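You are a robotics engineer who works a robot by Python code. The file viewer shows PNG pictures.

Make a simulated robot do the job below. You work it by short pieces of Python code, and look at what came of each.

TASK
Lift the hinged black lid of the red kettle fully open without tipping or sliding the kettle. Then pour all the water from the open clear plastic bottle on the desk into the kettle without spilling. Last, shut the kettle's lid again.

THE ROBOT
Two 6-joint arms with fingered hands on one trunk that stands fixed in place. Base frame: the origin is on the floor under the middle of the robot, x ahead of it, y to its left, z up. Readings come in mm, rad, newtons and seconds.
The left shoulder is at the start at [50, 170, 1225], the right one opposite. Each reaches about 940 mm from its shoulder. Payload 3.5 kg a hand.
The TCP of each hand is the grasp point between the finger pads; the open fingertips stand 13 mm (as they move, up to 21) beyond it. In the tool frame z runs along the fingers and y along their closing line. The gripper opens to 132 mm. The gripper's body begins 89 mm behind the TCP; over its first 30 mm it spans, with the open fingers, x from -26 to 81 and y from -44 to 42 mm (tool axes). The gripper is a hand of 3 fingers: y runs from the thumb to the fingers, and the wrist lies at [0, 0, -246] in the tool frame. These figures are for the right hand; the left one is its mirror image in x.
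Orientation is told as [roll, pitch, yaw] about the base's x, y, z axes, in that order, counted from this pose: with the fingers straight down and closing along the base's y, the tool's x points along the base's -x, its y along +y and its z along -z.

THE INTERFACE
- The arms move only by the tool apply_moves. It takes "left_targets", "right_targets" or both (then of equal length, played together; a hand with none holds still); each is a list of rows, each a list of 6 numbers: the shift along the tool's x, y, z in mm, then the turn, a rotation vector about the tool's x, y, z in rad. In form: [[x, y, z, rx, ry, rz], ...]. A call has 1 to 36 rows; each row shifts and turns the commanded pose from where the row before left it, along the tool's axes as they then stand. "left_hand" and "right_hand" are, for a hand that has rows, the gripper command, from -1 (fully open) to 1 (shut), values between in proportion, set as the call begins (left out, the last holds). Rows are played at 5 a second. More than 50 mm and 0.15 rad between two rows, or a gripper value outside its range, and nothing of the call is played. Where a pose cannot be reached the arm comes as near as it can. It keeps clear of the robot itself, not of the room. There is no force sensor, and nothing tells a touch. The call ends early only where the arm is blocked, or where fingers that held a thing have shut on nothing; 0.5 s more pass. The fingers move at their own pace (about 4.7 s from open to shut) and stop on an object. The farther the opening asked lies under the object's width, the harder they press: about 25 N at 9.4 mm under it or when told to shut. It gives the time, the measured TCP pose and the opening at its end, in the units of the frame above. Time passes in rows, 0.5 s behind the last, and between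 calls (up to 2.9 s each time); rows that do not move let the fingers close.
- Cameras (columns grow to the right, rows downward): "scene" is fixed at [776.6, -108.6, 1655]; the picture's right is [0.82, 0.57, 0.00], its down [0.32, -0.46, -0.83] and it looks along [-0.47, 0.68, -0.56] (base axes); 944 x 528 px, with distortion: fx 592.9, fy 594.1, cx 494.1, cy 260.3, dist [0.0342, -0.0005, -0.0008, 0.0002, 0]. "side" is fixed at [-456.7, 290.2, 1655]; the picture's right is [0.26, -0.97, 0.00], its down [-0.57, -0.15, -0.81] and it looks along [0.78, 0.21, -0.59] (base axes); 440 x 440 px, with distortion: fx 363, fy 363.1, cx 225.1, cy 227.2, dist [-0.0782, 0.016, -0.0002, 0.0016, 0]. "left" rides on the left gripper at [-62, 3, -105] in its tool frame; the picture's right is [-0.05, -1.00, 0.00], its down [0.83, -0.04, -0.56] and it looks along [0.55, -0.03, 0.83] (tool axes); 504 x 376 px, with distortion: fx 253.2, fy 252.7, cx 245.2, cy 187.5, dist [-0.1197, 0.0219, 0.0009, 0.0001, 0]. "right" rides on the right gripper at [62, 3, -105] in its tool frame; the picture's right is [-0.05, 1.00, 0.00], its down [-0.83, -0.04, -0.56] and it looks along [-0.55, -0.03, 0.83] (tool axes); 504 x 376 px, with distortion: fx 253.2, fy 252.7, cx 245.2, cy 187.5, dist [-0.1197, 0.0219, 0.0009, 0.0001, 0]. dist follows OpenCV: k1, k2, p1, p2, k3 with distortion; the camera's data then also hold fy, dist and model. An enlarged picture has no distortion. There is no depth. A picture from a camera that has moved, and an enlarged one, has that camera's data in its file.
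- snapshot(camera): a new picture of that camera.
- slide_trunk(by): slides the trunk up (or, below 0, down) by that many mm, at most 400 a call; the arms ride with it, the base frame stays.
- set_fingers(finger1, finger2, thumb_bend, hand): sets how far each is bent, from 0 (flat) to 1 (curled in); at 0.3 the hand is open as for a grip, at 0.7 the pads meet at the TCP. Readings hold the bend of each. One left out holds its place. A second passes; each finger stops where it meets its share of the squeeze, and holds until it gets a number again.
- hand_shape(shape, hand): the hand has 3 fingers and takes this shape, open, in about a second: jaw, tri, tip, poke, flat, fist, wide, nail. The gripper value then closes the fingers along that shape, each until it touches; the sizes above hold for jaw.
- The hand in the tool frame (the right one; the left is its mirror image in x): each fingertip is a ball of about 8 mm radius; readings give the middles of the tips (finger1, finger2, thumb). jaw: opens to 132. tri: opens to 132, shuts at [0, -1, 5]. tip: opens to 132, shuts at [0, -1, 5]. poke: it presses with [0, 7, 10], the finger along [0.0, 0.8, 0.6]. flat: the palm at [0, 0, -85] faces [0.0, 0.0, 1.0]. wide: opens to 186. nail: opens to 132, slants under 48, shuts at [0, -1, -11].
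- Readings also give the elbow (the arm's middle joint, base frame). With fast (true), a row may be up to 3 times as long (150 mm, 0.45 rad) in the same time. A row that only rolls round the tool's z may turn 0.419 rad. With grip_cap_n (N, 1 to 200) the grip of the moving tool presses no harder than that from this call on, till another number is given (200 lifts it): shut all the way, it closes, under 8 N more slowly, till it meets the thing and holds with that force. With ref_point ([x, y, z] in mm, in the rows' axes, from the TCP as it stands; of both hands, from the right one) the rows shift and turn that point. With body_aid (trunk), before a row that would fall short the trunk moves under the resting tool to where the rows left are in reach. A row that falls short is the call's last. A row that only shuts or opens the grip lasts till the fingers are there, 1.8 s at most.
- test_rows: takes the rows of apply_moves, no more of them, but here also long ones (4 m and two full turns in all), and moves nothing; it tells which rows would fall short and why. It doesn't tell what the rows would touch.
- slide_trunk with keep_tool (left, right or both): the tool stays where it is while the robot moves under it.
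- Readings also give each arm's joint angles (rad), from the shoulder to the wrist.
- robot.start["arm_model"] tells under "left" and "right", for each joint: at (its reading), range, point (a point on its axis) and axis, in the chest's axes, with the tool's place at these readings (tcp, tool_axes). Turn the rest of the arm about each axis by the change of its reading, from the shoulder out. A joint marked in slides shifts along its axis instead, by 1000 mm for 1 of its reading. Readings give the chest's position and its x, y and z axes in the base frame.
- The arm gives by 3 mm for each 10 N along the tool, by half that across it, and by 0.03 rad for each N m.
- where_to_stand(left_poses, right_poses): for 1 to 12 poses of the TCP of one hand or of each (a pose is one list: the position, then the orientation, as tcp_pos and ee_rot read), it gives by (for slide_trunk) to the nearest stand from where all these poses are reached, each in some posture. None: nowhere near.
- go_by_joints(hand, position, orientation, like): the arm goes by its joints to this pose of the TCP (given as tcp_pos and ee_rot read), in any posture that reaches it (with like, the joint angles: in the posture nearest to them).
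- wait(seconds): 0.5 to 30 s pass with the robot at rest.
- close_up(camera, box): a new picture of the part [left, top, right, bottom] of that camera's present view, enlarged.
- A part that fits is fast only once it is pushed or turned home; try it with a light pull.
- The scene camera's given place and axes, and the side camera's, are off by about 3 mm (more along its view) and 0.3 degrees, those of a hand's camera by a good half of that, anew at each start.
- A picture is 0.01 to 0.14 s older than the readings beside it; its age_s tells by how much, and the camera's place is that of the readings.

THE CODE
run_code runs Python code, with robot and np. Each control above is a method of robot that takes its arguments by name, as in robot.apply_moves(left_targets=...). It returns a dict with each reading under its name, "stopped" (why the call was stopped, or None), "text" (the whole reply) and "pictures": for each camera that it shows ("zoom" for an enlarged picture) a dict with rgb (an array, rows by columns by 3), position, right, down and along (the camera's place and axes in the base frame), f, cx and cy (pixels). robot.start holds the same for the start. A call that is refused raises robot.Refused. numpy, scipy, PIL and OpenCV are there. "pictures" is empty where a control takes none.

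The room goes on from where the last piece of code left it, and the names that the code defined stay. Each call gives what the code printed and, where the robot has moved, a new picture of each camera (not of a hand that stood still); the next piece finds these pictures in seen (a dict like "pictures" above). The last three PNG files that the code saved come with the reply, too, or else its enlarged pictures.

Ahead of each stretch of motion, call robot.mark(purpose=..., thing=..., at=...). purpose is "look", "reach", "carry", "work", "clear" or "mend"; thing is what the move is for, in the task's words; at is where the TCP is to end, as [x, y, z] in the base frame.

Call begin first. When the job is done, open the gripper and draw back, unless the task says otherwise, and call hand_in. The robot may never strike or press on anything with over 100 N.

Request:
begin()

```text
The code runs in /workdir/runs/start0.
time: 0.0
left_tcp_pos: [431.4, 512.6, 1206.9]
left_ee_rot: [0.001, -0.002, 0.0]
left_width: 131.8
left_shape: jaw
left_bend: [0.3, 0.3, 0.3]
left_fingertips: [[-12.1, 74.3, 4.9], [12.2, 74.3, 5.2], [-0.3, -75.0, 4.1]]
left_joint angles: [0.73, 1.991, 0.0, 0.141, 0.0, -1.991, 0.841]
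left_elbow: [365.3, 452.8, 1416.9]
right_tcp_pos: [550.1, 96.7, 1239.4]
right_ee_rot: [0.001, -0.001, 0.001]
right_width: 132.0
right_shape: jaw
right_bend: [0.3, 0.3, 0.3]
right_fingertips: [[11.7, 73.3, 5.2], [-12.7, 74.4, 5.1], [-1.1, -75.0, 4.2]]
right_joint angles: [-0.489, 2.005, 0.0, 0.204, 0.0, -2.005, -1.082]
right_elbow: [469.9, 52.8, 1444.9]
trunk travel left (down, up): [-710.0, 0.0]
chest position: [0.4, 0.3, 1224.0]
chest axes: [[1.0, 0.0, 0.0], [0.0, 1.0, -0.0007], [0.0, 0.0007, 1.0]]
at 0 s; pictures: scene, right, left, side
```

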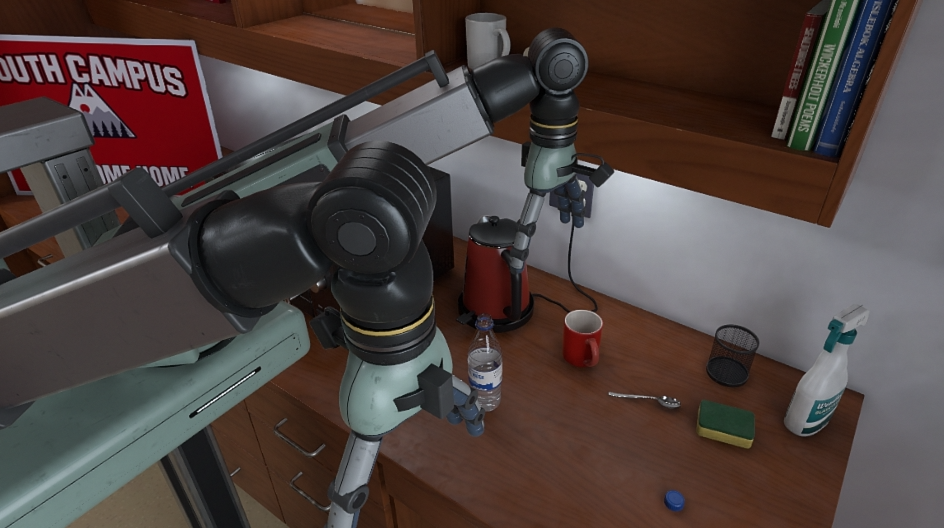

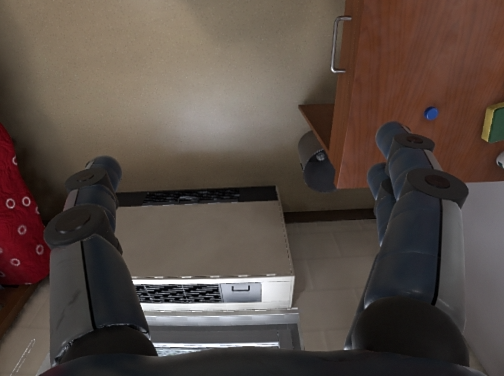

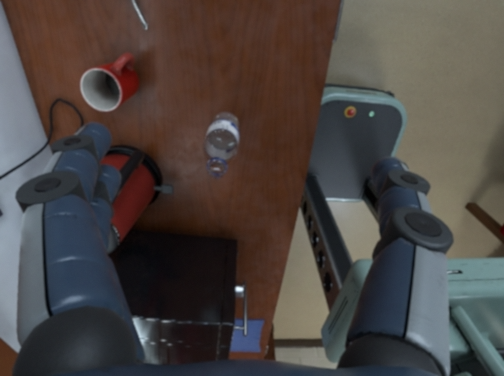

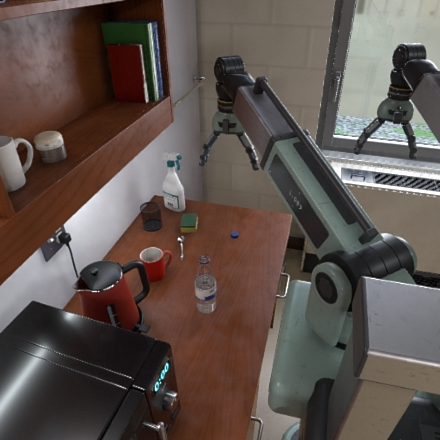

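```python
import pickle, json
print(robot.start.keys())
print(robot.start['text'] if 'text' in robot.start else '')
print(robot.start['arm_model'])
for k,v in robot.start['pictures'].items():
    print(k,{a:b for a,b in v.items() if a!='rgb'})
z1=robot.close_up(camera='scene',box=[430,190,590,350])
z2=robot.close_up(camera='side',box=[60,240,170,350])
z3=robot.close_up(camera='side',box=[165,240,245,320])
for z in (z1,z2,z3):
    print({a:(b if a!='rgb' else b.shape) for a,b in z['pictures']['zoom'].items()})
```

```text
dict_keys(['stopped', 'text', 'time', 'left_tcp_pos', 'left_ee_rot', 'left_width', 'left_shape', 'left_bend', 'left_fingertips', 'left_joint angles', 'left_elbow', 'right_tcp_pos', 'right_ee_rot', 'right_width', 'right_shape', 'right_bend', 'right_fingertips', 'right_joint angles', 'right_elbow', 'trunk travel left (down, up)', 'chest position', 'chest axes', 'pictures', 'arm_model'])
time: 0.0
left_tcp_pos: [431.4, 512.6, 1206.9]
left_ee_rot: [0.001, -0.002, 0.0]
left_width: 131.8
left_shape: jaw
left_bend: [0.3, 0.3, 0.3]
left_fingertips: [[-12.1, 74.3, 4.9], [12.2, 74.3, 5.2], [-0.3, -75.0, 4.1]]
left_joint angles: [0.73, 1.991, 0.0, 0.141, 0.0, -1.991, 0.841]
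left_elbow: [365.3, 452.8, 1416.9]
right_tcp_pos: [550.1, 96.7, 1239.4]
right_ee_rot: [0.001, -0.001, 0.001]
right_width: 132.0
right_shape: jaw
right_bend: [0.3, 0.3, 0.3]
right_fingertips: [[11.7, 73.3, 5.2], [-12.7, 74.4, 5.1], [-1.1, -75.0, 4.2]]
right_joint angles: [-0.489, 2.005, 0.0, 0.204, 0.0, -2.005, -1.082]
right_elbow: [469.9, 52.8, 1444.9]
trunk travel left (down, up): [-710.0, 0.0]
chest position: [0.4, 0.3, 1224.0]
chest axes: [[1.0, 0.0, 0.0], [0.0, 1.0, -0.0007], [0.0, 0.0007, 1.0]]
{'left': {'at': [0.7299, 1.99194, 0.00017, 0.14155, 0.0, -1.99194, 0.8409], 'range': [[-1.8675, 1.8675], [0.66323, 2.40855], [0.0, 0.0], [0.0, 0.27925], [-2.86234, 2.86234], [-2.00713, 2.00713], [-3.00197, 3.00197]], 'point': [[50.0, 169.2, -129.2], [50.0, 169.1, 0.8], [254.0, 351.6, 123.6], [363.9, 449.9, 189.7], [363.9, 449.9, 189.7], [431.9, 510.7, 230.6], [431.9, 510.7, 165.6]], 'axis': [[0.0, -0.0007, 1.0], [0.6668, -0.7452, -0.0005], [0.0, 0.0, 0.0], [0.6801, 0.6083, 0.4093], [-0.6801, -0.6083, -0.4093], [0.6668, -0.7452, -0.0005], [0.0, -0.0007, 1.0]], 'slides': [False, False, False, True, False, False, False], 'tcp': [431.9, 510.9, -15.7], 'tool_axes': [[-1.0, 0.0, 0.0], [0.0, 1.0, 0.0007], [0.0, 0.0007, -1.0]]}, 'right': {'at': [-0.48887, 2.00486, 0.0, 0.20385, 0.0, -2.00469, -1.08193], 'range': [[-1.8675, 1.8675], [0.66323, 2.40855], [0.0, 0.0], [0.0, 0.27925], [-2.86234, 2.86234], [-2.00713, 2.00713], [-3.00197, 3.00197]], 'point': [[50.0, -170.8, -129.4], [50.0, -170.9, 0.6], [290.3, -43.1, 126.8], [469.6, 52.2, 221.0], [469.6, 52.2, 221.0], [549.7, 94.7, 263.1], [549.7, 94.8, 198.1]], 'axis': [[0.0, 0.0007, -1.0], [0.4696, -0.8829, -0.0006], [0.0, 0.0, 0.0], [0.801, 0.4258, 0.4209], [0.801, 0.4258, 0.4209], [0.4696, -0.8829, -0.0006], [0.0001, 0.0007, -1.0]], 'slides':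 [False, False, False, True, False, False, False], 'tcp': [549.7, 94.9, 16.8], 'tool_axes': [[-1.0, 0.0, -0.0001], [0.0, 1.0, 0.0007], [0.0001, 0.0007, -1.0]]}}
scene {'position': array([ 776.6, -108.6, 1655. ]), 'right': array([0.8222, 0.5692, 0.    ]), 'down': array([ 0.3196, -0.4617, -0.8274]), 'along': array([-0.471 ,  0.6803, -0.5616]), 'f': 592.9, 'cx': 494.1, 'cy': 260.3, 'fy': 594.1, 'dist': array([ 0.0342, -0.0005, -0.0008,  0.0002,  0.    ]), 'model': 'radial', 'age_s': 0.111}
right {'position': array([ 489.3,  100.7, 1345.7]), 'right': array([ 5.180e-02,  9.987e-01, -3.000e-04]), 'down': array([ 0.8304, -0.0429,  0.5556]), 'along': array([ 0.5548, -0.029 , -0.8315]), 'f': 253.2, 'cx': 245.2, 'cy': 187.5, 'fy': 252.7, 'dist': array([-1.197e-01,  2.190e-02,  9.000e-04,  1.000e-04,  0.000e+00]), 'model': 'radial', 'age_s': 0.111}
left {'position': array([ 493.9,  516.7, 1311.6]), 'right': array([ 5.130e-02, -9.987e-01,  2.000e-04]), 'down': array([-0.8311, -0.0426,  0.5545]), 'along': array([-0.5538, -0.0287, -0.8321]), 'f': 253.2, 'cx': 245.2, 'cy': 187.5, 'fy': 252.7, 'dist': array([-1.197e-01,  2.190e-02,  9.000e-04,  1.000e-04,  0.000e+00]), 'model': 'radial', 'age_s': 0.116}
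side {'position': array([-456.7,  290.2, 1655. ]), 'right': array([ 0.2553, -0.9669,  0.    ]), 'down': array([-0.5717, -0.1509, -0.8065]), 'along': array([ 0.7797,  0.2059, -0.5913]), 'f': 363.0, 'cx': 225.1, 'cy': 227.2, 'fy': 363.1, 'dist': array([-0.0782,  0.016 , -0.0002,  0.0016,  0.    ]), 'model': 'radial', 'age_s': 0.122}
{'position': array([ 776.6, -108.6, 1655. ]), 'right': array([0.8222, 0.5692, 0.    ]), 'down': array([ 0.3196, -0.4617, -0.8274]), 'along': array([-0.471 ,  0.6803, -0.5616]), 'f': 1943.0, 'cx': 419.8, 'cy': 229.6, 'age_s': 0.111, 'rgb': (523, 944, 3)}
{'position': array([-456.7,  290.2, 1655. ]), 'right': array([ 0.2553, -0.9669,  0.    ]), 'down': array([-0.5717, -0.1509, -0.8065]), 'along': array([ 0.7797,  0.2059, -0.5913]), 'f': 1394.5, 'cx': 652.2, 'cy': -47.1, 'age_s': 0.122, 'rgb': (440, 440, 3)}
{'position': array([-456.7,  290.2, 1655. ]), 'right': array([ 0.2553, -0.9669,  0.    ]), 'down': array([-0.5717, -0.1509, -0.8065]), 'along': array([ 0.7797,  0.2059, -0.5913]), 'f': 1980.1, 'cx': 330.9, 'cy': -70.1, 'age_s': 0.122, 'rgb': (440, 440, 3)}
at 0 s; pictures: 002_zoom.png, 003_zoom.png, 004_zoom.png
```

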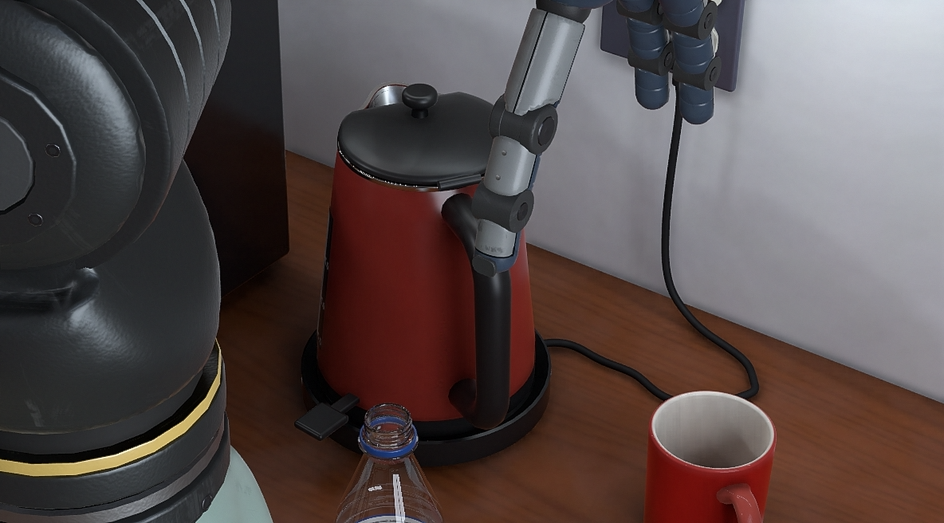

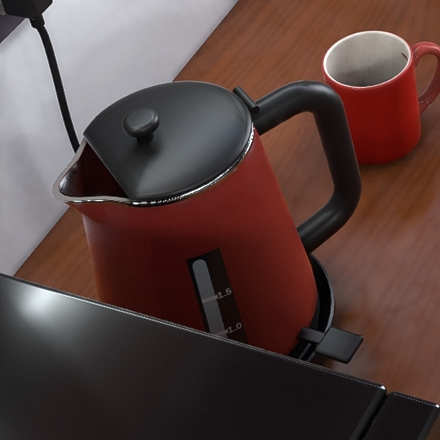

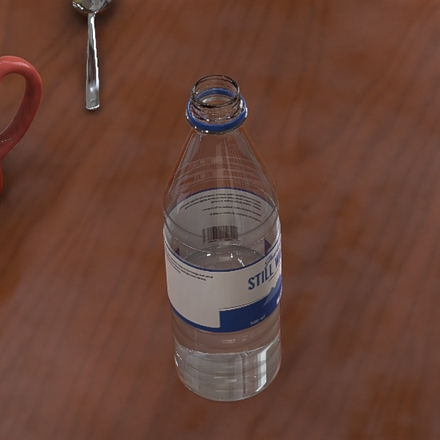

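```python
import cv2
from PIL import Image
from scipy.spatial.transform import Rotation as Rot
def ray(p,u,v):
    fx=p['f']; fy=p.get('fy',fx)
    if p.get('dist') is not None:
        K=np.array([[fx,0,p['cx']],[0,fy,p['cy']],[0,0,1.]])
        x,y=cv2.undistortPointsIter(np.array([[[u,v]]],float),K,np.array(p['dist'],float),None,None,(3,100,1e-9))[0,0]
    else:
        x,y=(u-p['cx'])/fx,(v-p['cy'])/fy
    d=x*np.array(p['right'])+y*np.array(p['down'])+np.array(p['along'])
    return np.array(p['position'],float),d/np.linalg.norm(d)
def proj(p,X):
    X=np.atleast_2d(np.array(X,float))-np.array(p['position'])
    x=X@p['right']/(X@p['along']); y=X@p['down']/(X@p['along'])
    if p.get('dist') is not None:
        k1,k2,p1,p2,k3=p['dist']; r2=x*x+y*y; s=1+k1*r2+k2*r2**2+k3*r2**3
        x,y=x*s+2*p1*x*y+p2*(r2+2*x*x), y*s+p1*(r2+2*y*y)+2*p2*x*y
    return np.stack([p['cx']+p['f']*x,p['cy']+p.get('fy',p['f'])*y],1)
def tri(*obs):
    A=np.zeros((3,3));b=np.zeros(3);rs=[]
    for p,u,v in obs:
        o,d=ray(p,u,v);M=np.eye(3)-np.outer(d,d);A+=M;b+=M@o;rs.append((o,M))
    X=np.linalg.solve(A,b)
    return X,[round(float(np.linalg.norm(M@(X-o))),1) for o,M in rs]
def onz(p,u,v,z):
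    o,d=ray(p,u,v);return o+d*(z-o[2])/d[2]
np.set_printoptions(precision=3,suppress=True)
Z=lambda cam,box: robot.close_up(camera=cam,box=box)['pictures']['zoom']
a1=Z('scene',[450,205,545,258])
a2=Z('side',[70,245,143,318])
a3=Z('scene',[430,305,540,420])
for z in (a1,a2,a3): print(z['f'],z['cx'],z['cy'],z['rgb'].shape)
```

```text
5871.3 438.1 545.7 (523, 944, 3)
2103.0 917.8 -100.5 (440, 440, 3)
2707.9 513.4 -203.7 (523, 944, 3)
at 0 s; pictures: 005_zoom.png, 006_zoom.png, 007_zoom.png
```

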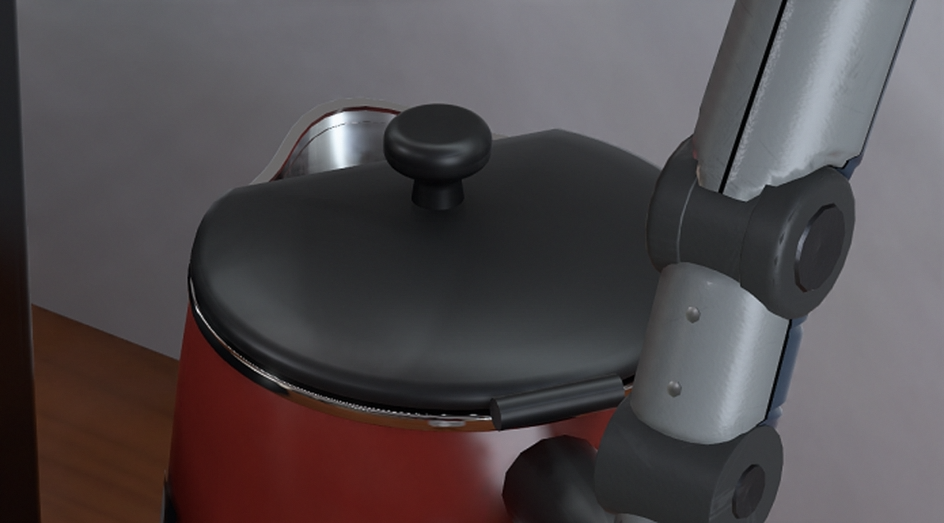

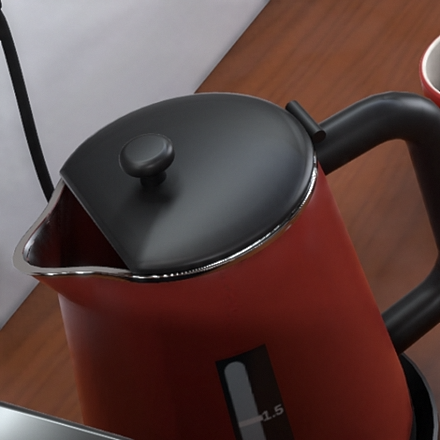

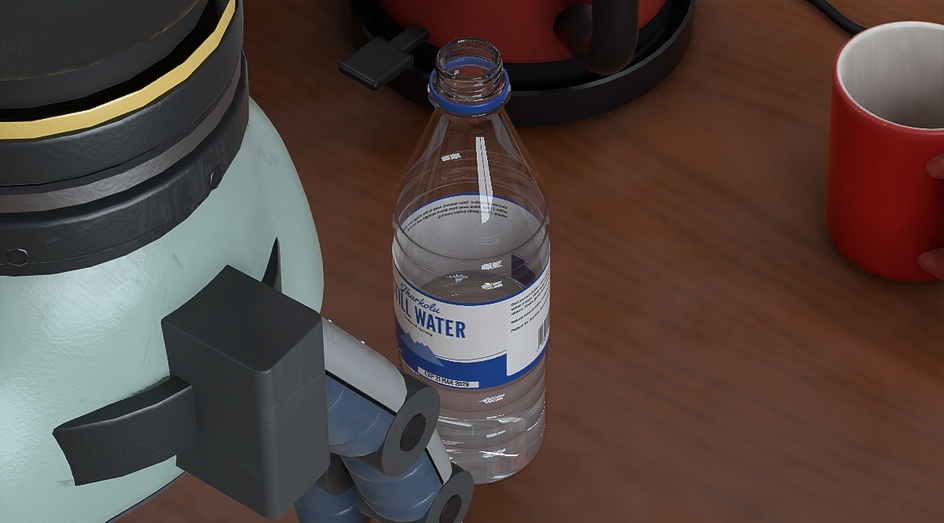

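```python
s3=z3['pictures']['zoom']; s2=z2['pictures']['zoom']; s1=z1['pictures']['zoom']
print('knob top',tri((a1,437,124),(a2,145,149)))
print('knob centre',tri((a1,437.5,142),(a2,146.5,156)))
print('knob base',tri((a1,437.5,198),(a2,152.5,178)))
print('hinge near',tri((a1,496,414),(a2,321,137)))
print('hinge far',tri((a1,623,391),(a2,291,106)))
print('lid corner far',tri((a1,557,129),(a2,61,174)))
print('lid corner near',tri((a1,232,190),(a2,131,271)))
print('spout',tri((a1,335,102),(a2,15,263)))
print('bottle mouth',tri((a3,469,58),(s3,216,91)))
print('switch',tri((a3,376,60),(s2,340,343)))
print('mug top',tri((s1,713,430),(s2,367,58)))
S=robot.start['pictures']
print('cap',tri((S['scene'],674,498),(S['side'],234,234),(S['right'],432,113)))
l1=Z('left',[80,90,260,260])
l2=Z('left',[185,105,265,185])
sd=Z('side',[0,120,300,420])
```

```text
knob top (array([ 135.407,  812.764, 1001.143]), [4.4, 4.4])
knob centre (array([135.432, 813.039, 996.568]), [4.3, 4.3])
knob base (array([135.464, 813.23 , 982.388]), [4.0, 4.0])
hinge near (array([188.656, 757.702, 973.913]), [4.4, 4.4])
hinge far (array([205.254, 782.225, 973.241]), [4.0, 4.0])
lid corner far (array([134.066, 862.558, 975.196]), [4.9, 4.9])
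lid corner near (array([ 88.354, 798.373, 974.523]), [5.4, 5.4])
spout (array([ 80.508, 851.184, 971.479]), [3.6, 3.6])
bottle mouth (array([293.953, 553.688, 971.56 ]), [3.7, 3.7])
switch (array([135.609, 693.302, 799.352]), [4.7, 4.7])
mug top (array([387.946, 776.4  , 853.482]), [3.6, 3.6])
cap (array([679.919, 553.876, 766.274]), [3.8, 0.8, 3.0])
at 0 s; pictures: 008_zoom.png, 009_zoom.png, 010_zoom.png
```

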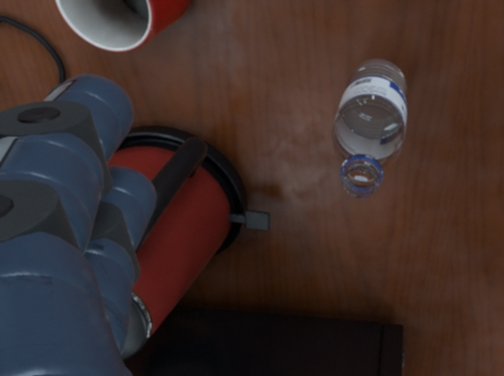

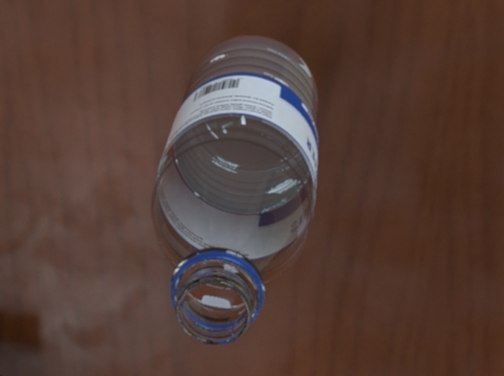

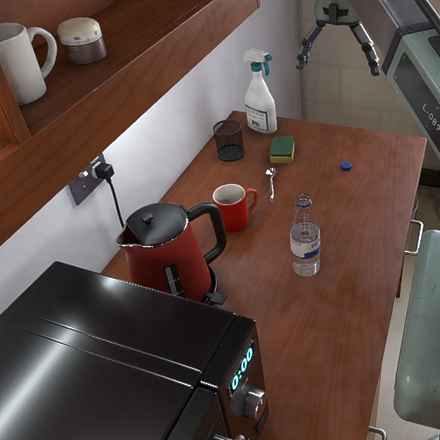

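```python
b1=Z('scene',[700,100,944,260])
b2=Z('side',[110,60,220,170])
b3=Z('scene',[380,140,560,300])
```

```text
at 0 s; pictures: 011_zoom.png, 012_zoom.png, 013_zoom.png
```

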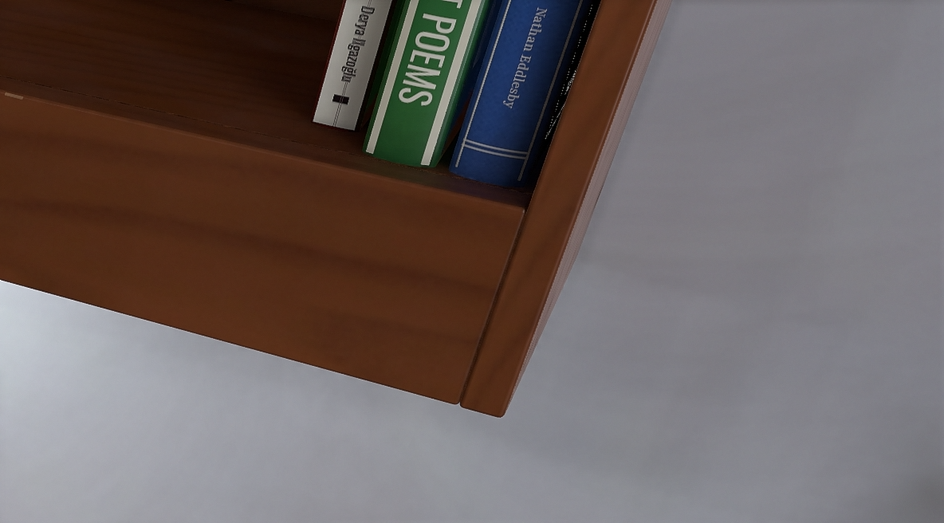

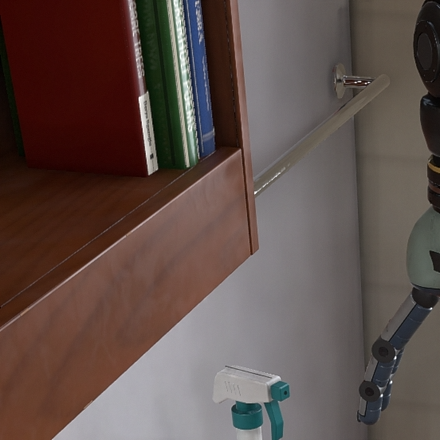

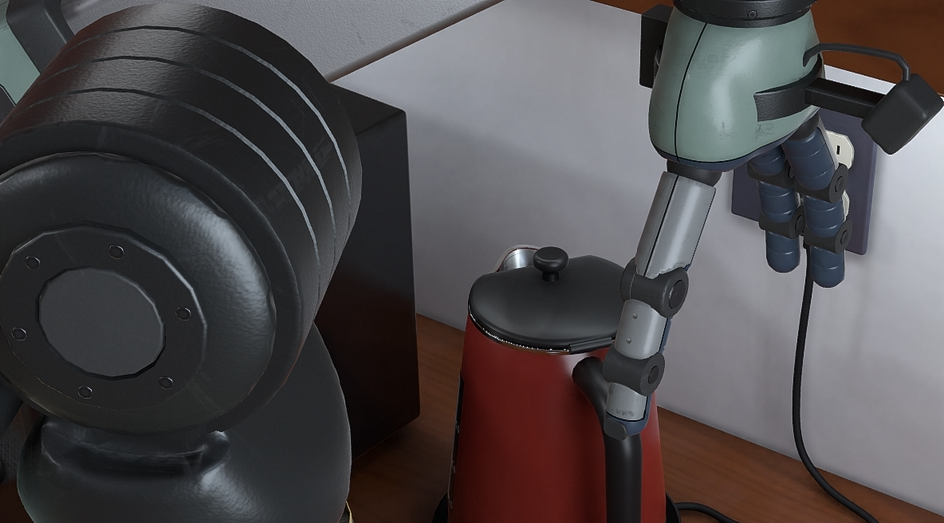

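```python
print('shelf low',tri((b1,460,404),(b2,252,254)))
print('shelf top',tri((b1,525,208),(b2,241,149)))
print('mw back top',tri((b3,405,111),(sd,55,262)))
print('desk corner back',tri((S['scene'],864,395),(sd,236,111)))
print('desk corner front',tri((S['right'],335,188),(sd,426,137)))
print('mw front top',tri((l1,404,324),(sd,256,320)))
print('bottle mouth',tri((a3,469,58),(s3,216,91),(l2,213,311)))
print('switch',tri((a3,376,60),(s2,340,343),(l1,257,221)))
def ony(p,u,v,y):
    o,d=ray(p,u,v);return o+d*(y-o[1])/d[1]
c1=Z('side',[190,100,270,180])
c2=Z('side',[345,90,425,170])
c3=Z('scene',[490,170,620,290])
for h in ('left','right'):
    R=Rot.from_euler('xyz',robot.start[h+'_ee_rot']).as_matrix()@np.diag([-1,1,-1])
    T=np.array(robot.start[h+'_tcp_pos'])+np.array(robot.start[h+'_fingertips'])@R.T
    print(h,T)
    print(proj(c1 if h=='left' else c2,T))
    if h=='left': print(proj(c3,T))
    else: print(proj(a3,T))
```

```text
shelf low (array([ 733.062,  804.926, 1190.851]), [3.6, 3.6])
shelf top (array([ 731.633,  805.868, 1287.953]), [4.3, 4.3])
mw back top (array([ -30.016,  868.455, 1036.822]), [5.1, 5.1])
desk corner back (array([901.91 , 994.806, 756.763]), [7.4, 7.4])
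desk corner front (array([903.945, 341.231, 750.477]), [3.7, 3.7])
mw front top (array([ 49.352, 537.474, 882.391]), [26.5, 26.5])
bottle mouth (array([294.764, 552.933, 971.235]), [4.3, 3.2, 1.7])
switch (array([136.047, 692.727, 798.927]), [5.3, 4.1, 1.5])
left [[ 443.51   586.905 1202.099]
 [ 419.21   586.905 1201.75 ]
 [ 431.708  437.604 1202.726]]
[[ 84.614 325.437]
 [ 70.553 346.104]
 [360.631 367.455]]
[[563.76  238.512]
 [501.311 218.889]
 [296.007 432.226]]
right [[ 538.332  169.993 1234.262]
 [ 562.731  171.118 1234.387]
 [ 551.279   21.705 1235.126]]
[[ 69.649 338.184]
 [ 66.042 319.487]
 [365.39  357.042]]
[[ 325.528  517.727]
 [ 427.998  569.352]
 [-185.243 1149.886]]
at 0 s; pictures: 014_zoom.png, 015_zoom.png, 016_zoom.png
```

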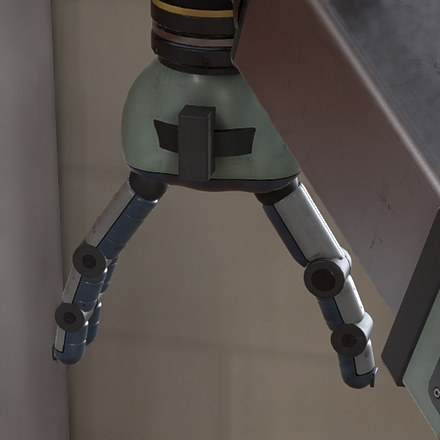

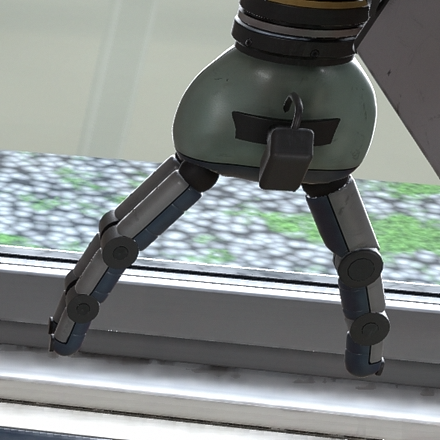

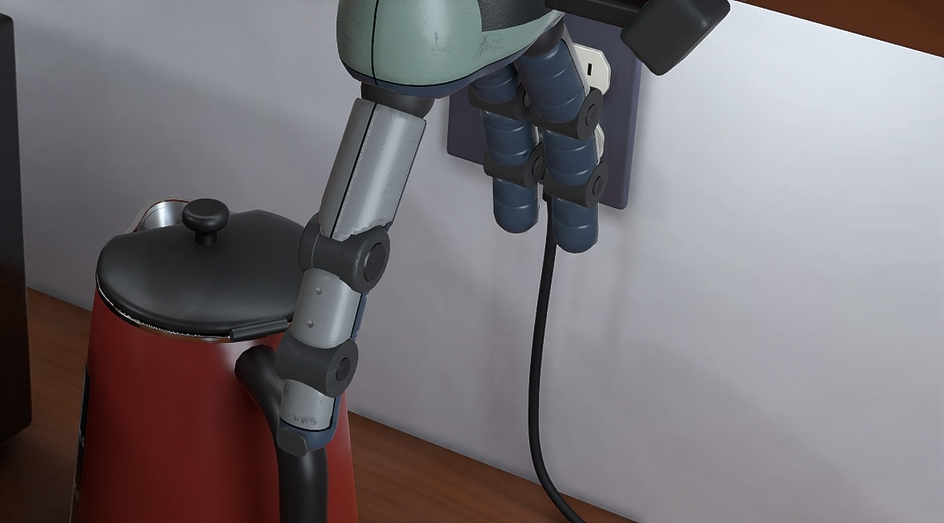

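```python
from scipy.optimize import least_squares
c4=Z('scene',[430,385,530,445])
print(proj(c4,[[ 538.332,169.993,1234.262],[ 562.731,171.118,1234.387]]))
l3=Z('left',[60,40,160,115])
r1=Z('right',[400,85,480,145])
```

```text
[[234.182 295.368]
 [431.206 394.625]]
at 0 s; pictures: 017_zoom.png, 018_zoom.png, 019_zoom.png
```

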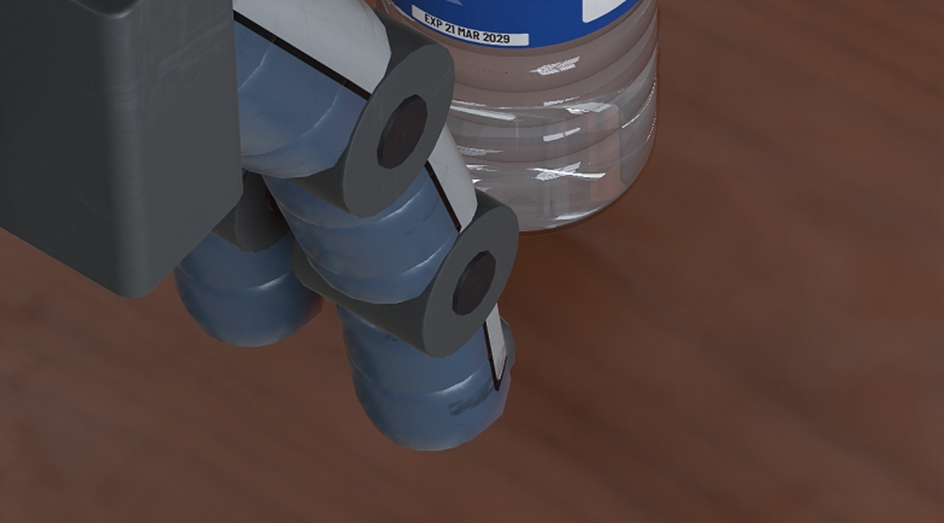

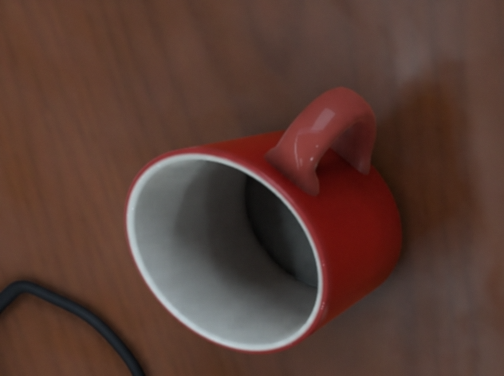

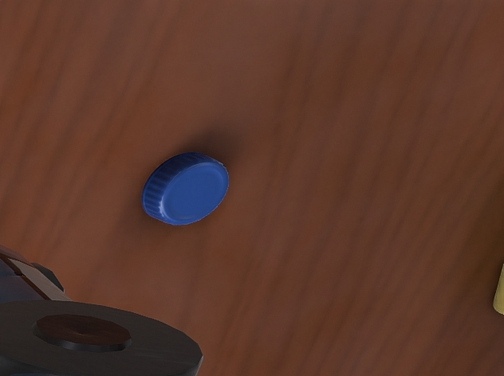

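```python
c5=Z('scene',[625,470,725,526])
c6=Z('side',[170,200,250,280])
c7=Z('side',[110,290,220,400])
```

```text
at 0 s; pictures: 020_zoom.png, 021_zoom.png, 022_zoom.png
```

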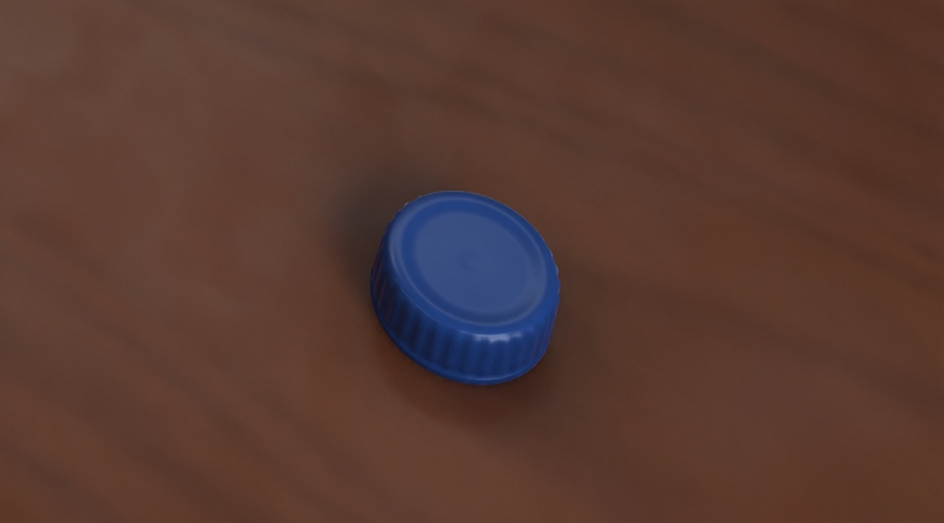

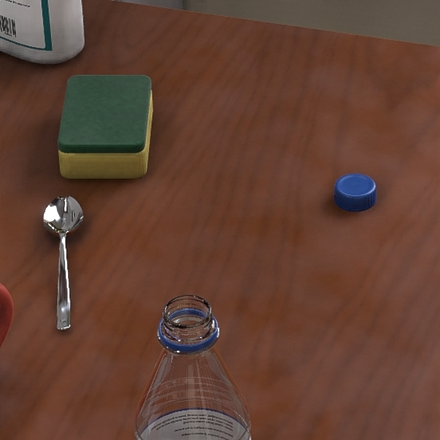

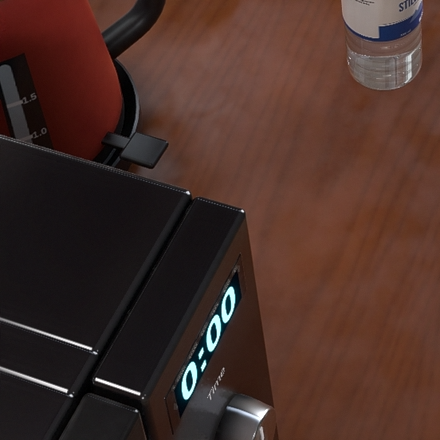

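```python
for p in (a1,a3,s1,b1,b3,c3,c4,c5,S['scene']): p['cam']='scene'
for p in (a2,s2,s3,sd,b2,c1,c2,c6,c7,S['side']): p['cam']='side'
for p in (l1,l2,l3,S['left']): p['cam']='left'
for p in (r1,S['right']): p['cam']='right'
pts={
'knob_top':[(a1,437,124),(a2,145,149)],
'knob_c':[(a1,437.5,142),(a2,146.5,156)],
'knob_base':[(a1,437.5,198),(a2,152.5,178)],
'hinge_n':[(a1,496,414),(a2,321,137)],
'hinge_f':[(a1,623,391),(a2,291,106)],
'lid_cf':[(a1,557,129),(a2,61,174)],
'lid_cn':[(a1,232,190),(a2,131,271)],
'mouth':[(a3,469,58),(s3,216,91),(l2,213,311)],
'switch':[(a3,376,60),(s2,340,343),(l1,257,221)],
'mug':[(s1,713,430),(s2,367,58),(l3,227,251)],
'cap':[(c5,471,261),(c6,355,185),(r1,194,193)],
'shelf_low':[(b1,460,404),(b2,252,254)],
'shelf_top':[(b1,525,208),(b2,241,149)],
'mw_bt':[(b3,405,111),(sd,55,262)],
'Lf1':[(c1,86,330),(c3,576,231)],
'Lf2':[(c1,69,350),(c3,515,212)],
'Lt':[(c1,357,372),(c3,311,424)],
'Rf1':[(c2,67,340),(c4,249,270)],
'Rf2':[(c4,432,373)],
'Rt':[(c2,362,359)],
}
known={'Lf1':[443.5,586.9,1202],'Lf2':[419.2,586.9,1202],'Lt':[431.5,437.6,1202.7],'Rf1':[538,171,1234.3],'Rf2':[562.3,171,1234.3],'Rt':[550.3,21.7,1235.1]}
cams=['scene','side','left','right']
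CORR={c:np.zeros(6) for c in cams}
def corr(p,C=None,cam=None):
    C=CORR if C is None else C
    c=C[cam or p['cam']]
    M=np.stack([p['right'],p['down'],p['along']],1)
    M2=M@Rot.from_rotvec(c[3:]).as_matrix()
    q=dict(p);q['position']=np.array(p['position'])+M@c[:3];q['right'],q['down'],q['along']=M2.T
    return q
def BA():
    names=list(pts)
    X0=np.array([known[n] if n in known else tri(*pts[n])[0] for n in names])
    def res(x):
        C={c:x[6*i:6*i+6] for i,c in enumerate(cams)};X=x[24:].reshape(-1,3);r=[]
        for c in cams:
            s=1 if c in('scene','side') else .55
            r+=list(C[c][:3]/(s*np.array([2.5,2.5,4])))+list(C[c][3:]/(s*0.004))
        for n,P in zip(names,X):
            for p,u,v in pts[n]:
                q=corr(p,C);d=np.linalg.norm(P-q['position'])
                r+=list((proj(q,P)[0]-[u,v])*d/q['f']/0.8)
            if n in known: r+=list((P-known[n])/1.2)
        return np.array(r)
    s=least_squares(res,np.r_[np.zeros(24),X0.ravel()],x_scale='jac')
    for i,c in enumerate(cams): CORR[c]=s.x[6*i:6*i+6];print(c,CORR[c][:3],np.degrees(CORR[c][3:]))
    print('rms',np.sqrt(np.mean(s.fun**2)))
    return dict(zip(names,s.x[24:].reshape(-1,3)))
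P=BA()
for n in P: print(n,P[n].round(1))
print('mw front top',onz(corr(c7),244,211,P['mw_bt'][2]))
print('desk corner front',tri((corr(S['right']),335,188),(corr(sd),426,137)))
print('desk corner back',tri((corr(S['scene']),864,395),(corr(sd),236,111)))
print('shelf edge',onz(corr(b3),944,96,P['shelf_low'][2]),onz(corr(b3),592,0,P['shelf_low'][2]),onz(corr(sd),0,243,P['shelf_low'][2]))
```

```text
scene [-0.068  0.605  1.69 ] [-0.171 -0.217 -0.049]
side [-0.574 -0.196 -1.36 ] [0.098 0.038 0.161]
left [-0.077  1.463  0.758] [-0.065  0.023 -0.079]
right [ 0.441  0.105 -0.823] [-0.     0.059  0.019]
rms 0.39551678258818684
knob_top [ 134.6  809.6 1001.5]
knob_c [134.6 809.9 997. ]
knob_base [134.7 810.1 982.8]
hinge_n [187.9 754.7 974.3]
hinge_f [204.5 779.1 973.8]
lid_cf [133.2 859.1 975.7]
lid_cn [ 87.7 795.3 974.7]
mouth [293.8 551.4 971.7]
switch [135.1 690.7 799.7]
mug [387.3 772.9 854.4]
cap [679.7 550.4 771.5]
shelf_low [ 730.2  800.7 1192.3]
shelf_top [ 728.7  801.7 1289. ]
mw_bt [ -30.8  865.1 1037. ]
Lf1 [ 444.2  586.2 1201.9]
Lf2 [ 420.   587.2 1201.5]
Lt [ 432.3  438.6 1202.1]
Rf1 [ 537.8  170.3 1234.7]
Rf2 [ 561.4  170.5 1234.4]
Rt [ 550.4   21.9 1235.2]
mw front top [ -53.335  512.405 1036.998]
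desk corner front (array([900.59 , 340.59 , 755.583]), [3.5, 3.5])
desk corner back (array([897.898, 989.167, 760.539]), [3.0, 3.0])
shelf edge [ 400.847  800.861 1192.277] [ 171.194  800.982 1192.277] [-128.577  809.077 1192.277]
at 0 s; pictures: none, as the robot has not moved
```

```python
from scipy.spatial.transform import Slerp
AM=robot.start['arm_model']['left']
CH=np.array([0,0,1224.])
def fk(q):
    R=np.eye(3);t=np.zeros(3);org=[]
    for i in range(7):
        ax=np.array(AM['axis'][i]);pt=np.array(AM['point'][i]);d=q[i]-AM['at'][i]
        org.append(R@pt+t+CH)
        if np.linalg.norm(ax)<.5: continue
        ax=ax/np.linalg.norm(ax)
        if AM['slides'][i]: t=t+R@(ax*d*1000)
        else:
            Ri=Rot.from_rotvec(ax*d).as_matrix();t=t+R@(pt-Ri@pt);R=R@Ri
    return R@np.array(AM['tcp'])+t+CH,R@np.array(AM['tool_axes']).T,org
def ik(p,R,q0):
    idx=[0,1,3,4,5,6]
    def f(x):
        q=np.zeros(7);q[idx]=x;pp,RR,_=fk(q)
        return np.r_[(pp-p)/250,Rot.from_matrix(RR@R.T).as_rotvec()]
    s=least_squares(f,np.array(q0)[idx]);q=np.zeros(7);q[idx]=s.x;return q
D0=np.diag([-1.,1,-1])
def e2R(e): return Rot.from_euler('xyz',e).as_matrix()@D0
def R2e(R): return Rot.from_matrix(R@D0).as_euler('xyz')
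UP=np.array([0,0,1.])
def dirv(deg): return np.array([np.cos(np.radians(deg)),np.sin(np.radians(deg)),0])
def handR(yaw,pitch):
    h=dirv(yaw);z=h*np.cos(np.radians(pitch))-UP*np.sin(np.radians(pitch));y=dirv(yaw-90)
    return np.stack([np.cross(y,z),y,z],1)
def rotv(ax,deg): return Rot.from_rotvec(np.array(ax)*np.radians(deg)).as_matrix()
def interp(A,B,n,ease=True):
    sl=Slerp([0,1],Rot.from_matrix([A[1],B[1]]));out=[]
    for i in range(1,n+1):
        t=i/n
        if ease: t=0.5*t+0.5*(3*t*t-2*t**3)
        out.append((A[0]+(B[0]-A[0])*t,sl(t).as_matrix()))
    return out
def rows(cur,poses):
    out=[];p,R=cur
    for p2,R2 in poses:
        out.append([float(v) for v in np.r_[R.T@(p2-p),Rot.from_matrix(R.T@R2).as_rotvec()]]);p,R=p2,R2
    return out
H=np.array([196.2,766.9,974.]);KY=145.;sv=dirv(KY);av=dirv(KY-90);KN=np.array([134.6,809.9,997.])
def knob(ang): return H+rotv(av,ang)@(KN-H)
print(knob(45),knob(90))
cur=(np.array([431.4,512.6,1206.9]),D0.copy())
B0=np.array([293.8,551.4,760.])
def pour(th,yaw=145,pitch=8,L=110):
    Rt=rotv(dirv(yaw),th);m=np.array([145.4,802.5,1012])-20*dirv(yaw-90)
    return (m-Rt@UP*L,Rt@handR(yaw,pitch))
keys=[cur,(KN,handR(145,48)),(knob(50),handR(145,28)),(knob(100),handR(145,8)),(B0+UP*100,handR(125,8)),pour(60),pour(90),pour(135)]
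q=np.array(AM['at'])
for A,B in zip(keys,keys[1:]):
    for p,R in interp(A,B,8): q=ik(p,R,q)
    print(B[0].round(),q,'wrist',fk(q)[2][5].round())
```

```text
[ 165.946  787.951 1043.384] [ 214.978  753.619 1049.124]
[135. 810. 997.] [ 1.189  1.494  0.     0.17  -0.729 -1.362 -0.12 ] wrist [ 270.  715. 1180.]
[ 171.  784. 1046.] [ 1.023  1.461  0.     0.158 -1.089 -1.464  0.067] wrist [ 349.  660. 1162.]
[ 225.  746. 1044.] [ 0.862  1.321  0.     0.175 -1.411 -1.631  0.261] wrist [ 425.  606. 1078.]
[294. 551. 860.] [ 0.443  0.909  0.     0.118 -1.357 -1.615  0.678] wrist [434. 352. 894.]
[ 79. 708. 957.] [ 1.044  1.097  0.     0.13  -1.492 -1.572 -0.577] wrist [296. 593. 974.]
[  71.  696. 1012.] [ 1.046  1.153  0.     0.105 -1.549 -1.62  -1.153] wrist [ 290.  584. 1012.]
[  89.  722. 1090.] [ 1.042  1.263  0.     0.106 -1.659 -1.616 -2.047] wrist [ 303.  602. 1066.]
at 0 s; pictures: none, as the robot has not moved
```

```python
def show(r):
    print('t',r['time'],'stopped',r['stopped'],'tcp',r['left_tcp_pos'],'cmd',cur[0].round(1),'w',r['left_width'])
    print(' rot err',Rot.from_matrix(e2R(r['left_ee_rot'])@cur[1].T).as_rotvec(),'tips',r['left_fingertips'],'bend',r['left_bend'])
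    print(' q',r['left_joint angles'],'chest',r['chest position'])
def go(poses,**kw):
    global cur,last
    rw=rows(cur,poses)
    last=robot.apply_moves(left_targets=rw,**kw);cur=(poses[-1][0].copy(),poses[-1][1].copy());show(last)
    if last['stopped']: print(last['text'])
    return last
Rk=handR(145,48)
pre=(KN-Rk[:,2]*68,Rk)
path=interp(cur,pre,13)
print(robot.test_rows(left_targets=rows(cur,path))['text'])
robot.mark(purpose='reach',thing='lid of the red kettle',at=[float(v) for v in (KN-Rk[:,2]*8)])
r=robot.hand_shape(shape='tip',hand='left');show(r)
r=go(path,left_hand=0.2)
print(r['text'])
```

```text
every row is in reach
left fingertips at the last pose, as now bent (base frame): [[219.0, 840.0, 1037.0], [205.0, 851.0, 1053.0], [127.0, 723.0, 1046.0]]
t 0.9 stopped None tcp [430.2, 512.1, 1207.3] cmd [ 431.4  512.6 1206.9] w 131.8
 rot err [-0.001 -0.002 -0.   ] tips [[-12.1, 74.3, 4.9], [12.2, 74.3, 5.2], [-0.3, -75.0, 4.1]] bend [0.3, 0.3, 0.3]
 q [0.73, 1.991, 0.0, 0.141, 0.0, -1.993, 0.841] chest [0.4, 0.3, 1224.0]
t 4.9 stopped None tcp [173.1, 784.0, 1048.9] cmd [ 171.9  783.8 1047.5] w 51.9
 rot err [-0.002  0.002  0.006] tips [[-11.9, 33.5, 4.8], [12.4, 33.9, 5.1], [-0.8, -36.1, 3.6]] bend [0.54, 0.54, 0.54]
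 q [1.108, 1.585, 0.0, 0.161, -0.728, -1.487, -0.119] chest [0.2, 0.5, 1224.0]
time: 4.9
left_tcp_pos: [173.1, 784.0, 1048.9]
left_ee_rot: [-0.004, 0.733, -0.608]
left_width: 51.9
left_shape: tip
left_bend: [0.54, 0.54, 0.54]
left_fingertips: [[-11.9, 33.5, 4.8], [12.4, 33.9, 5.1], [-0.8, -36.1, 3.6]]
left_joint angles: [1.108, 1.585, 0.0, 0.161, -0.728, -1.487, -0.119]
left_elbow: [263.0, 600.9, 1229.6]
right_tcp_pos: [549.7, 96.4, 1239.7]
right_ee_rot: [-0.001, -0.001, 0.001]
right_width: 132.0
right_shape: jaw
right_bend: [0.3, 0.3, 0.3]
right_fingertips: [[11.7, 73.3, 5.2], [-12.7, 74.4, 5.1], [-1.1, -75.0, 4.2]]
right_joint angles: [-0.489, 2.005, 0.0, 0.204, 0.0, -2.005, -1.082]
right_elbow: [466.9, 51.2, 1442.9]
left joints allow a turn about the tool's z of: [2.793, -3.142]
trunk travel left (down, up): [-710.0, 0.0]
chest position: [0.2, 0.5, 1224.0]
chest axes: [[1.0, 0.0, 0.0001], [0.0, 1.0, -0.0009], [-0.0001, 0.0009, 1.0]]
at 5 s; pictures: scene, left, side
```

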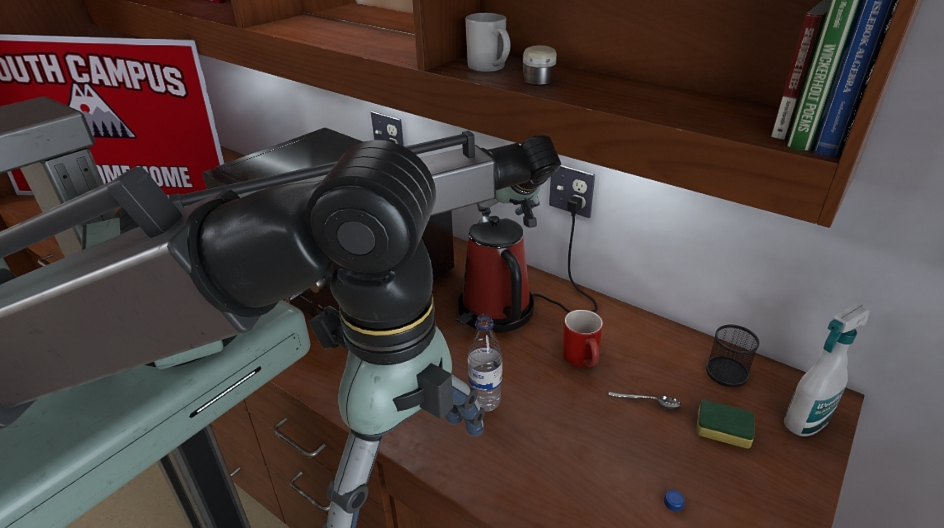

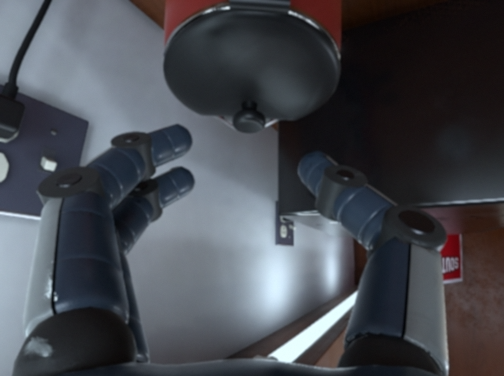

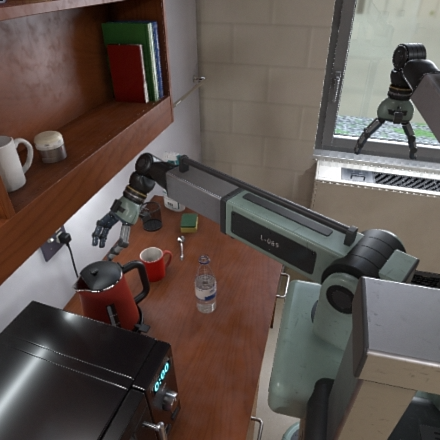

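```python
d1=Z('left',[150,0,355,150]);d1['cam']='left'
d2=Z('left',[208,85,292,148]);d2['cam']='left'
d3=Z('side',[65,145,215,295]);d3['cam']='side'
for n in ('knob_top','knob_c','knob_base','hinge_n','hinge_f','lid_cf','lid_cn'):
    print(n,proj(corr(d1),P[n]).round(1),proj(corr(d2),P[n]).round(1))
print(d1['f'],d2['f'],np.linalg.norm(d2['position']-KN))
```

```text
knob_top [[233.4 316.2]] [[223.7 232.7]]
knob_c [[233.1 303.4]] [[222.9 199.5]]
knob_base [[234. 264.]] [[225.2  98.2]]
hinge_n [[326.8   9.2]] [[ 464.3 -558.5]]
hinge_f [[178.1  -1. ]] [[  81.2 -584.9]]
lid_cf [[126.4 287. ]] [[-52.  157.3]]
lid_cn [[333.8 296.9]] [[482.5 182.7]]
563.3 1451.7 185.73510707456467
at 5 s; pictures: 027_zoom.png, 028_zoom.png, 029_zoom.png
```

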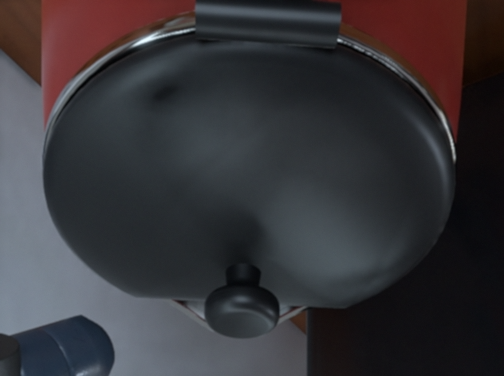

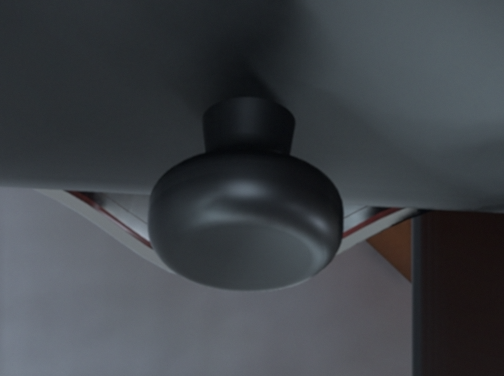

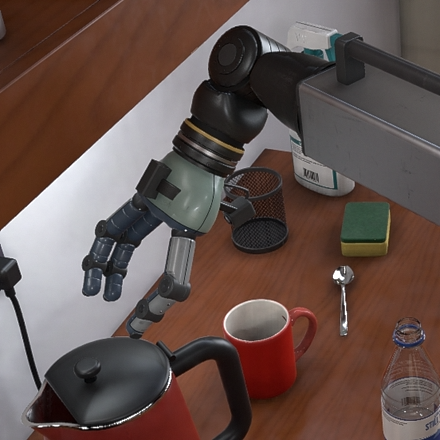

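```python
def tipsW(r):
    return np.array(r['left_tcp_pos'])+np.array(r['left_fingertips'])@e2R(r['left_ee_rot']).T
T=tipsW(last);print(T,proj(corr(d3),T))
sl=dict(seen['left']);sl['cam']='left';print(proj(corr(sl),T),proj(sl,T))
pts['knob_top'].append((d2,245,254));pts['knob_c'].append((d2,246,221));pts['knob_base'].append((d2,249,119))
pts['hinge_n'].append((d1,340,26));pts['hinge_f'].append((d1,195,17));pts['lid_cf'].append((d1,134,296));pts['lid_cn'].append((d1,345,307))
for n,t,uv in zip(('Mf1','Mf2','Mt'),T,((110.5,293),(91,289),(135,329))):
    pts[n]=[(d3,)+uv];known[n]=t
P=BA()
for n in ('knob_top','knob_c','knob_base','hinge_n','hinge_f','lid_cf','lid_cn','mouth','cap','shelf_low'): print(n,P[n].round(1))
print('knob dia',195/1451.7*((P['knob_c']-d2['position'])@d2['along']))
e1=Z('scene',[450,180,550,260]);e1['cam']='scene';print(proj(corr(e1),T))
e2=Z('left',[130,100,370,220]);e2['cam']='left';print(proj(corr(e2),T),proj(e2,T))
```

```text
[[ 196.774  808.315 1037.271]
 [ 182.014  819.073 1053.306]
 [ 151.061  755.339 1045.797]] [[115.034 293.151]
 [ 92.833 287.569]
 [139.755 326.286]]
[[173.812 134.894]
 [177.648 178.245]
 [316.283 163.901]] [[174.101 138.666]
 [177.975 181.452]
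 [315.798 167.142]]
scene [1.38  2.146 1.909] [-0.037 -0.357 -0.121]
side [-0.268  0.471  2.122] [0.198 0.064 0.193]
left [-0.635  0.687 -0.775] [-0.232  0.185 -0.172]
right [ 0.753  0.163 -1.418] [0.001 0.1   0.031]
rms 0.5453683051587718
knob_top [ 134.5  806.5 1004.5]
knob_c [ 134.5  806.7 1000.1]
knob_base [134.6 806.9 986. ]
hinge_n [187.5 752.2 977.5]
hinge_f [203.7 776.1 977.3]
lid_cf [133.  855.5 979.5]
lid_cn [ 87.4 791.4 978.8]
mouth [294.  550.5 973.5]
cap [678.5 549.2 774.9]
shelf_low [ 728.7  798.4 1194. ]
knob dia 23.779014192902405
[[595.4   210.562]
 [576.208 140.236]
 [381.985 214.181]]
[[ 98.358 141.785]
 [106.484 229.234]
 [384.776 201.008]] [[ 96.274 146.742]
 [104.979 234.278]
 [384.683 205.131]]
at 5 s; pictures: 030_zoom.png, 031_zoom.png
```

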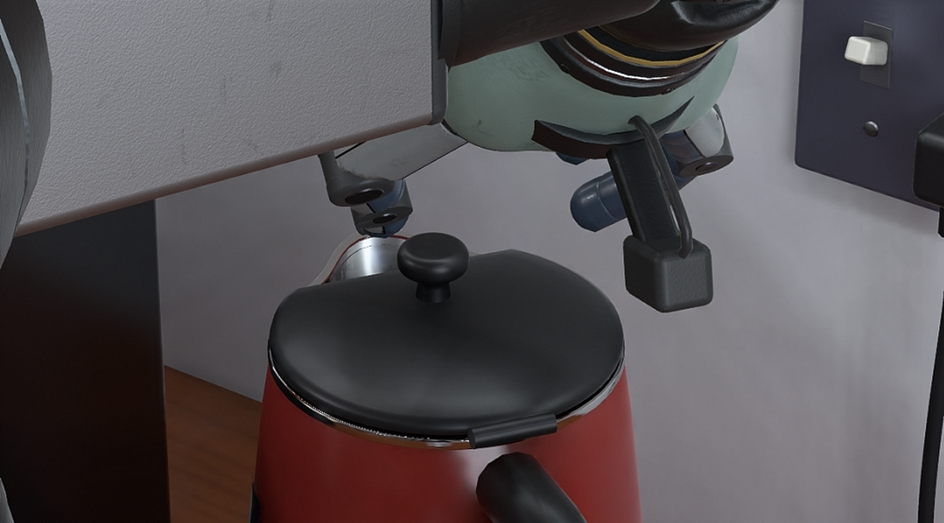

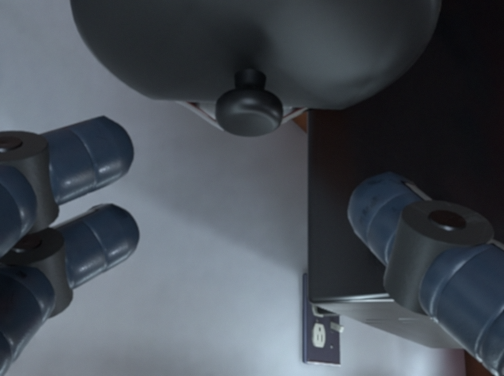

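```python
pts['Mf1']+=[(e2,100,150),(e1,593,209)];pts['Mf2']+=[(e2,109,234),(e1,575,143)];pts['Mt']+=[(e2,383,208),(e1,379,215)]
P=BA()
for n in ('knob_top','knob_c','knob_base','hinge_n','hinge_f','lid_cf','lid_cn','mouth','cap','shelf_low','Mf1','Mf2','Mt'): print(n,P[n].round(1))
print(T)
Rm=e2R(last['left_ee_rot']);pm=np.array(last['left_tcp_pos'])
print('knob in tool',Rm.T@(P['knob_c']-pm), 'tips in tool',[(Rm.T@(P[n]-pm)).round(1) for n in ('Mf1','Mf2','Mt')])
```

```text
scene [1.115 2.136 1.673] [-0.029 -0.324 -0.111]
side [-0.454  0.671  2.245] [0.215 0.069 0.205]
left [-1.102  0.092 -0.388] [-0.262  0.178 -0.173]
right [ 0.78   0.265 -1.393] [-0.008  0.102  0.038]
rms 0.5721737399403918
knob_top [ 134.9  806.9 1004.4]
knob_c [134.9 807.1 999.9]
knob_base [134.9 807.2 985.9]
hinge_n [187.9 752.6 977.4]
hinge_f [204.1 776.4 977.3]
lid_cf [133.3 855.9 979.4]
lid_cn [ 87.7 791.8 978.7]
mouth [294.2 550.8 973.4]
cap [678.8 549.3 774.9]
shelf_low [ 729.1  798.6 1194.1]
Mf1 [ 196.2  809.2 1038.4]
Mf2 [ 182.1  818.7 1053.5]
Mt [ 149.8  756.6 1045.7]
[[ 196.774  808.315 1037.271]
 [ 182.014  819.073 1053.306]
 [ 151.061  755.339 1045.797]]
knob in tool [ 0.341 -2.615 66.207] tips in tool [array([-10.4,  33.9,   4.7]), array([12.3, 33.7,  4.8]), array([  0.5, -35.8,   4.8])]
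at 5 s; pictures: none, as the robot has not moved
```

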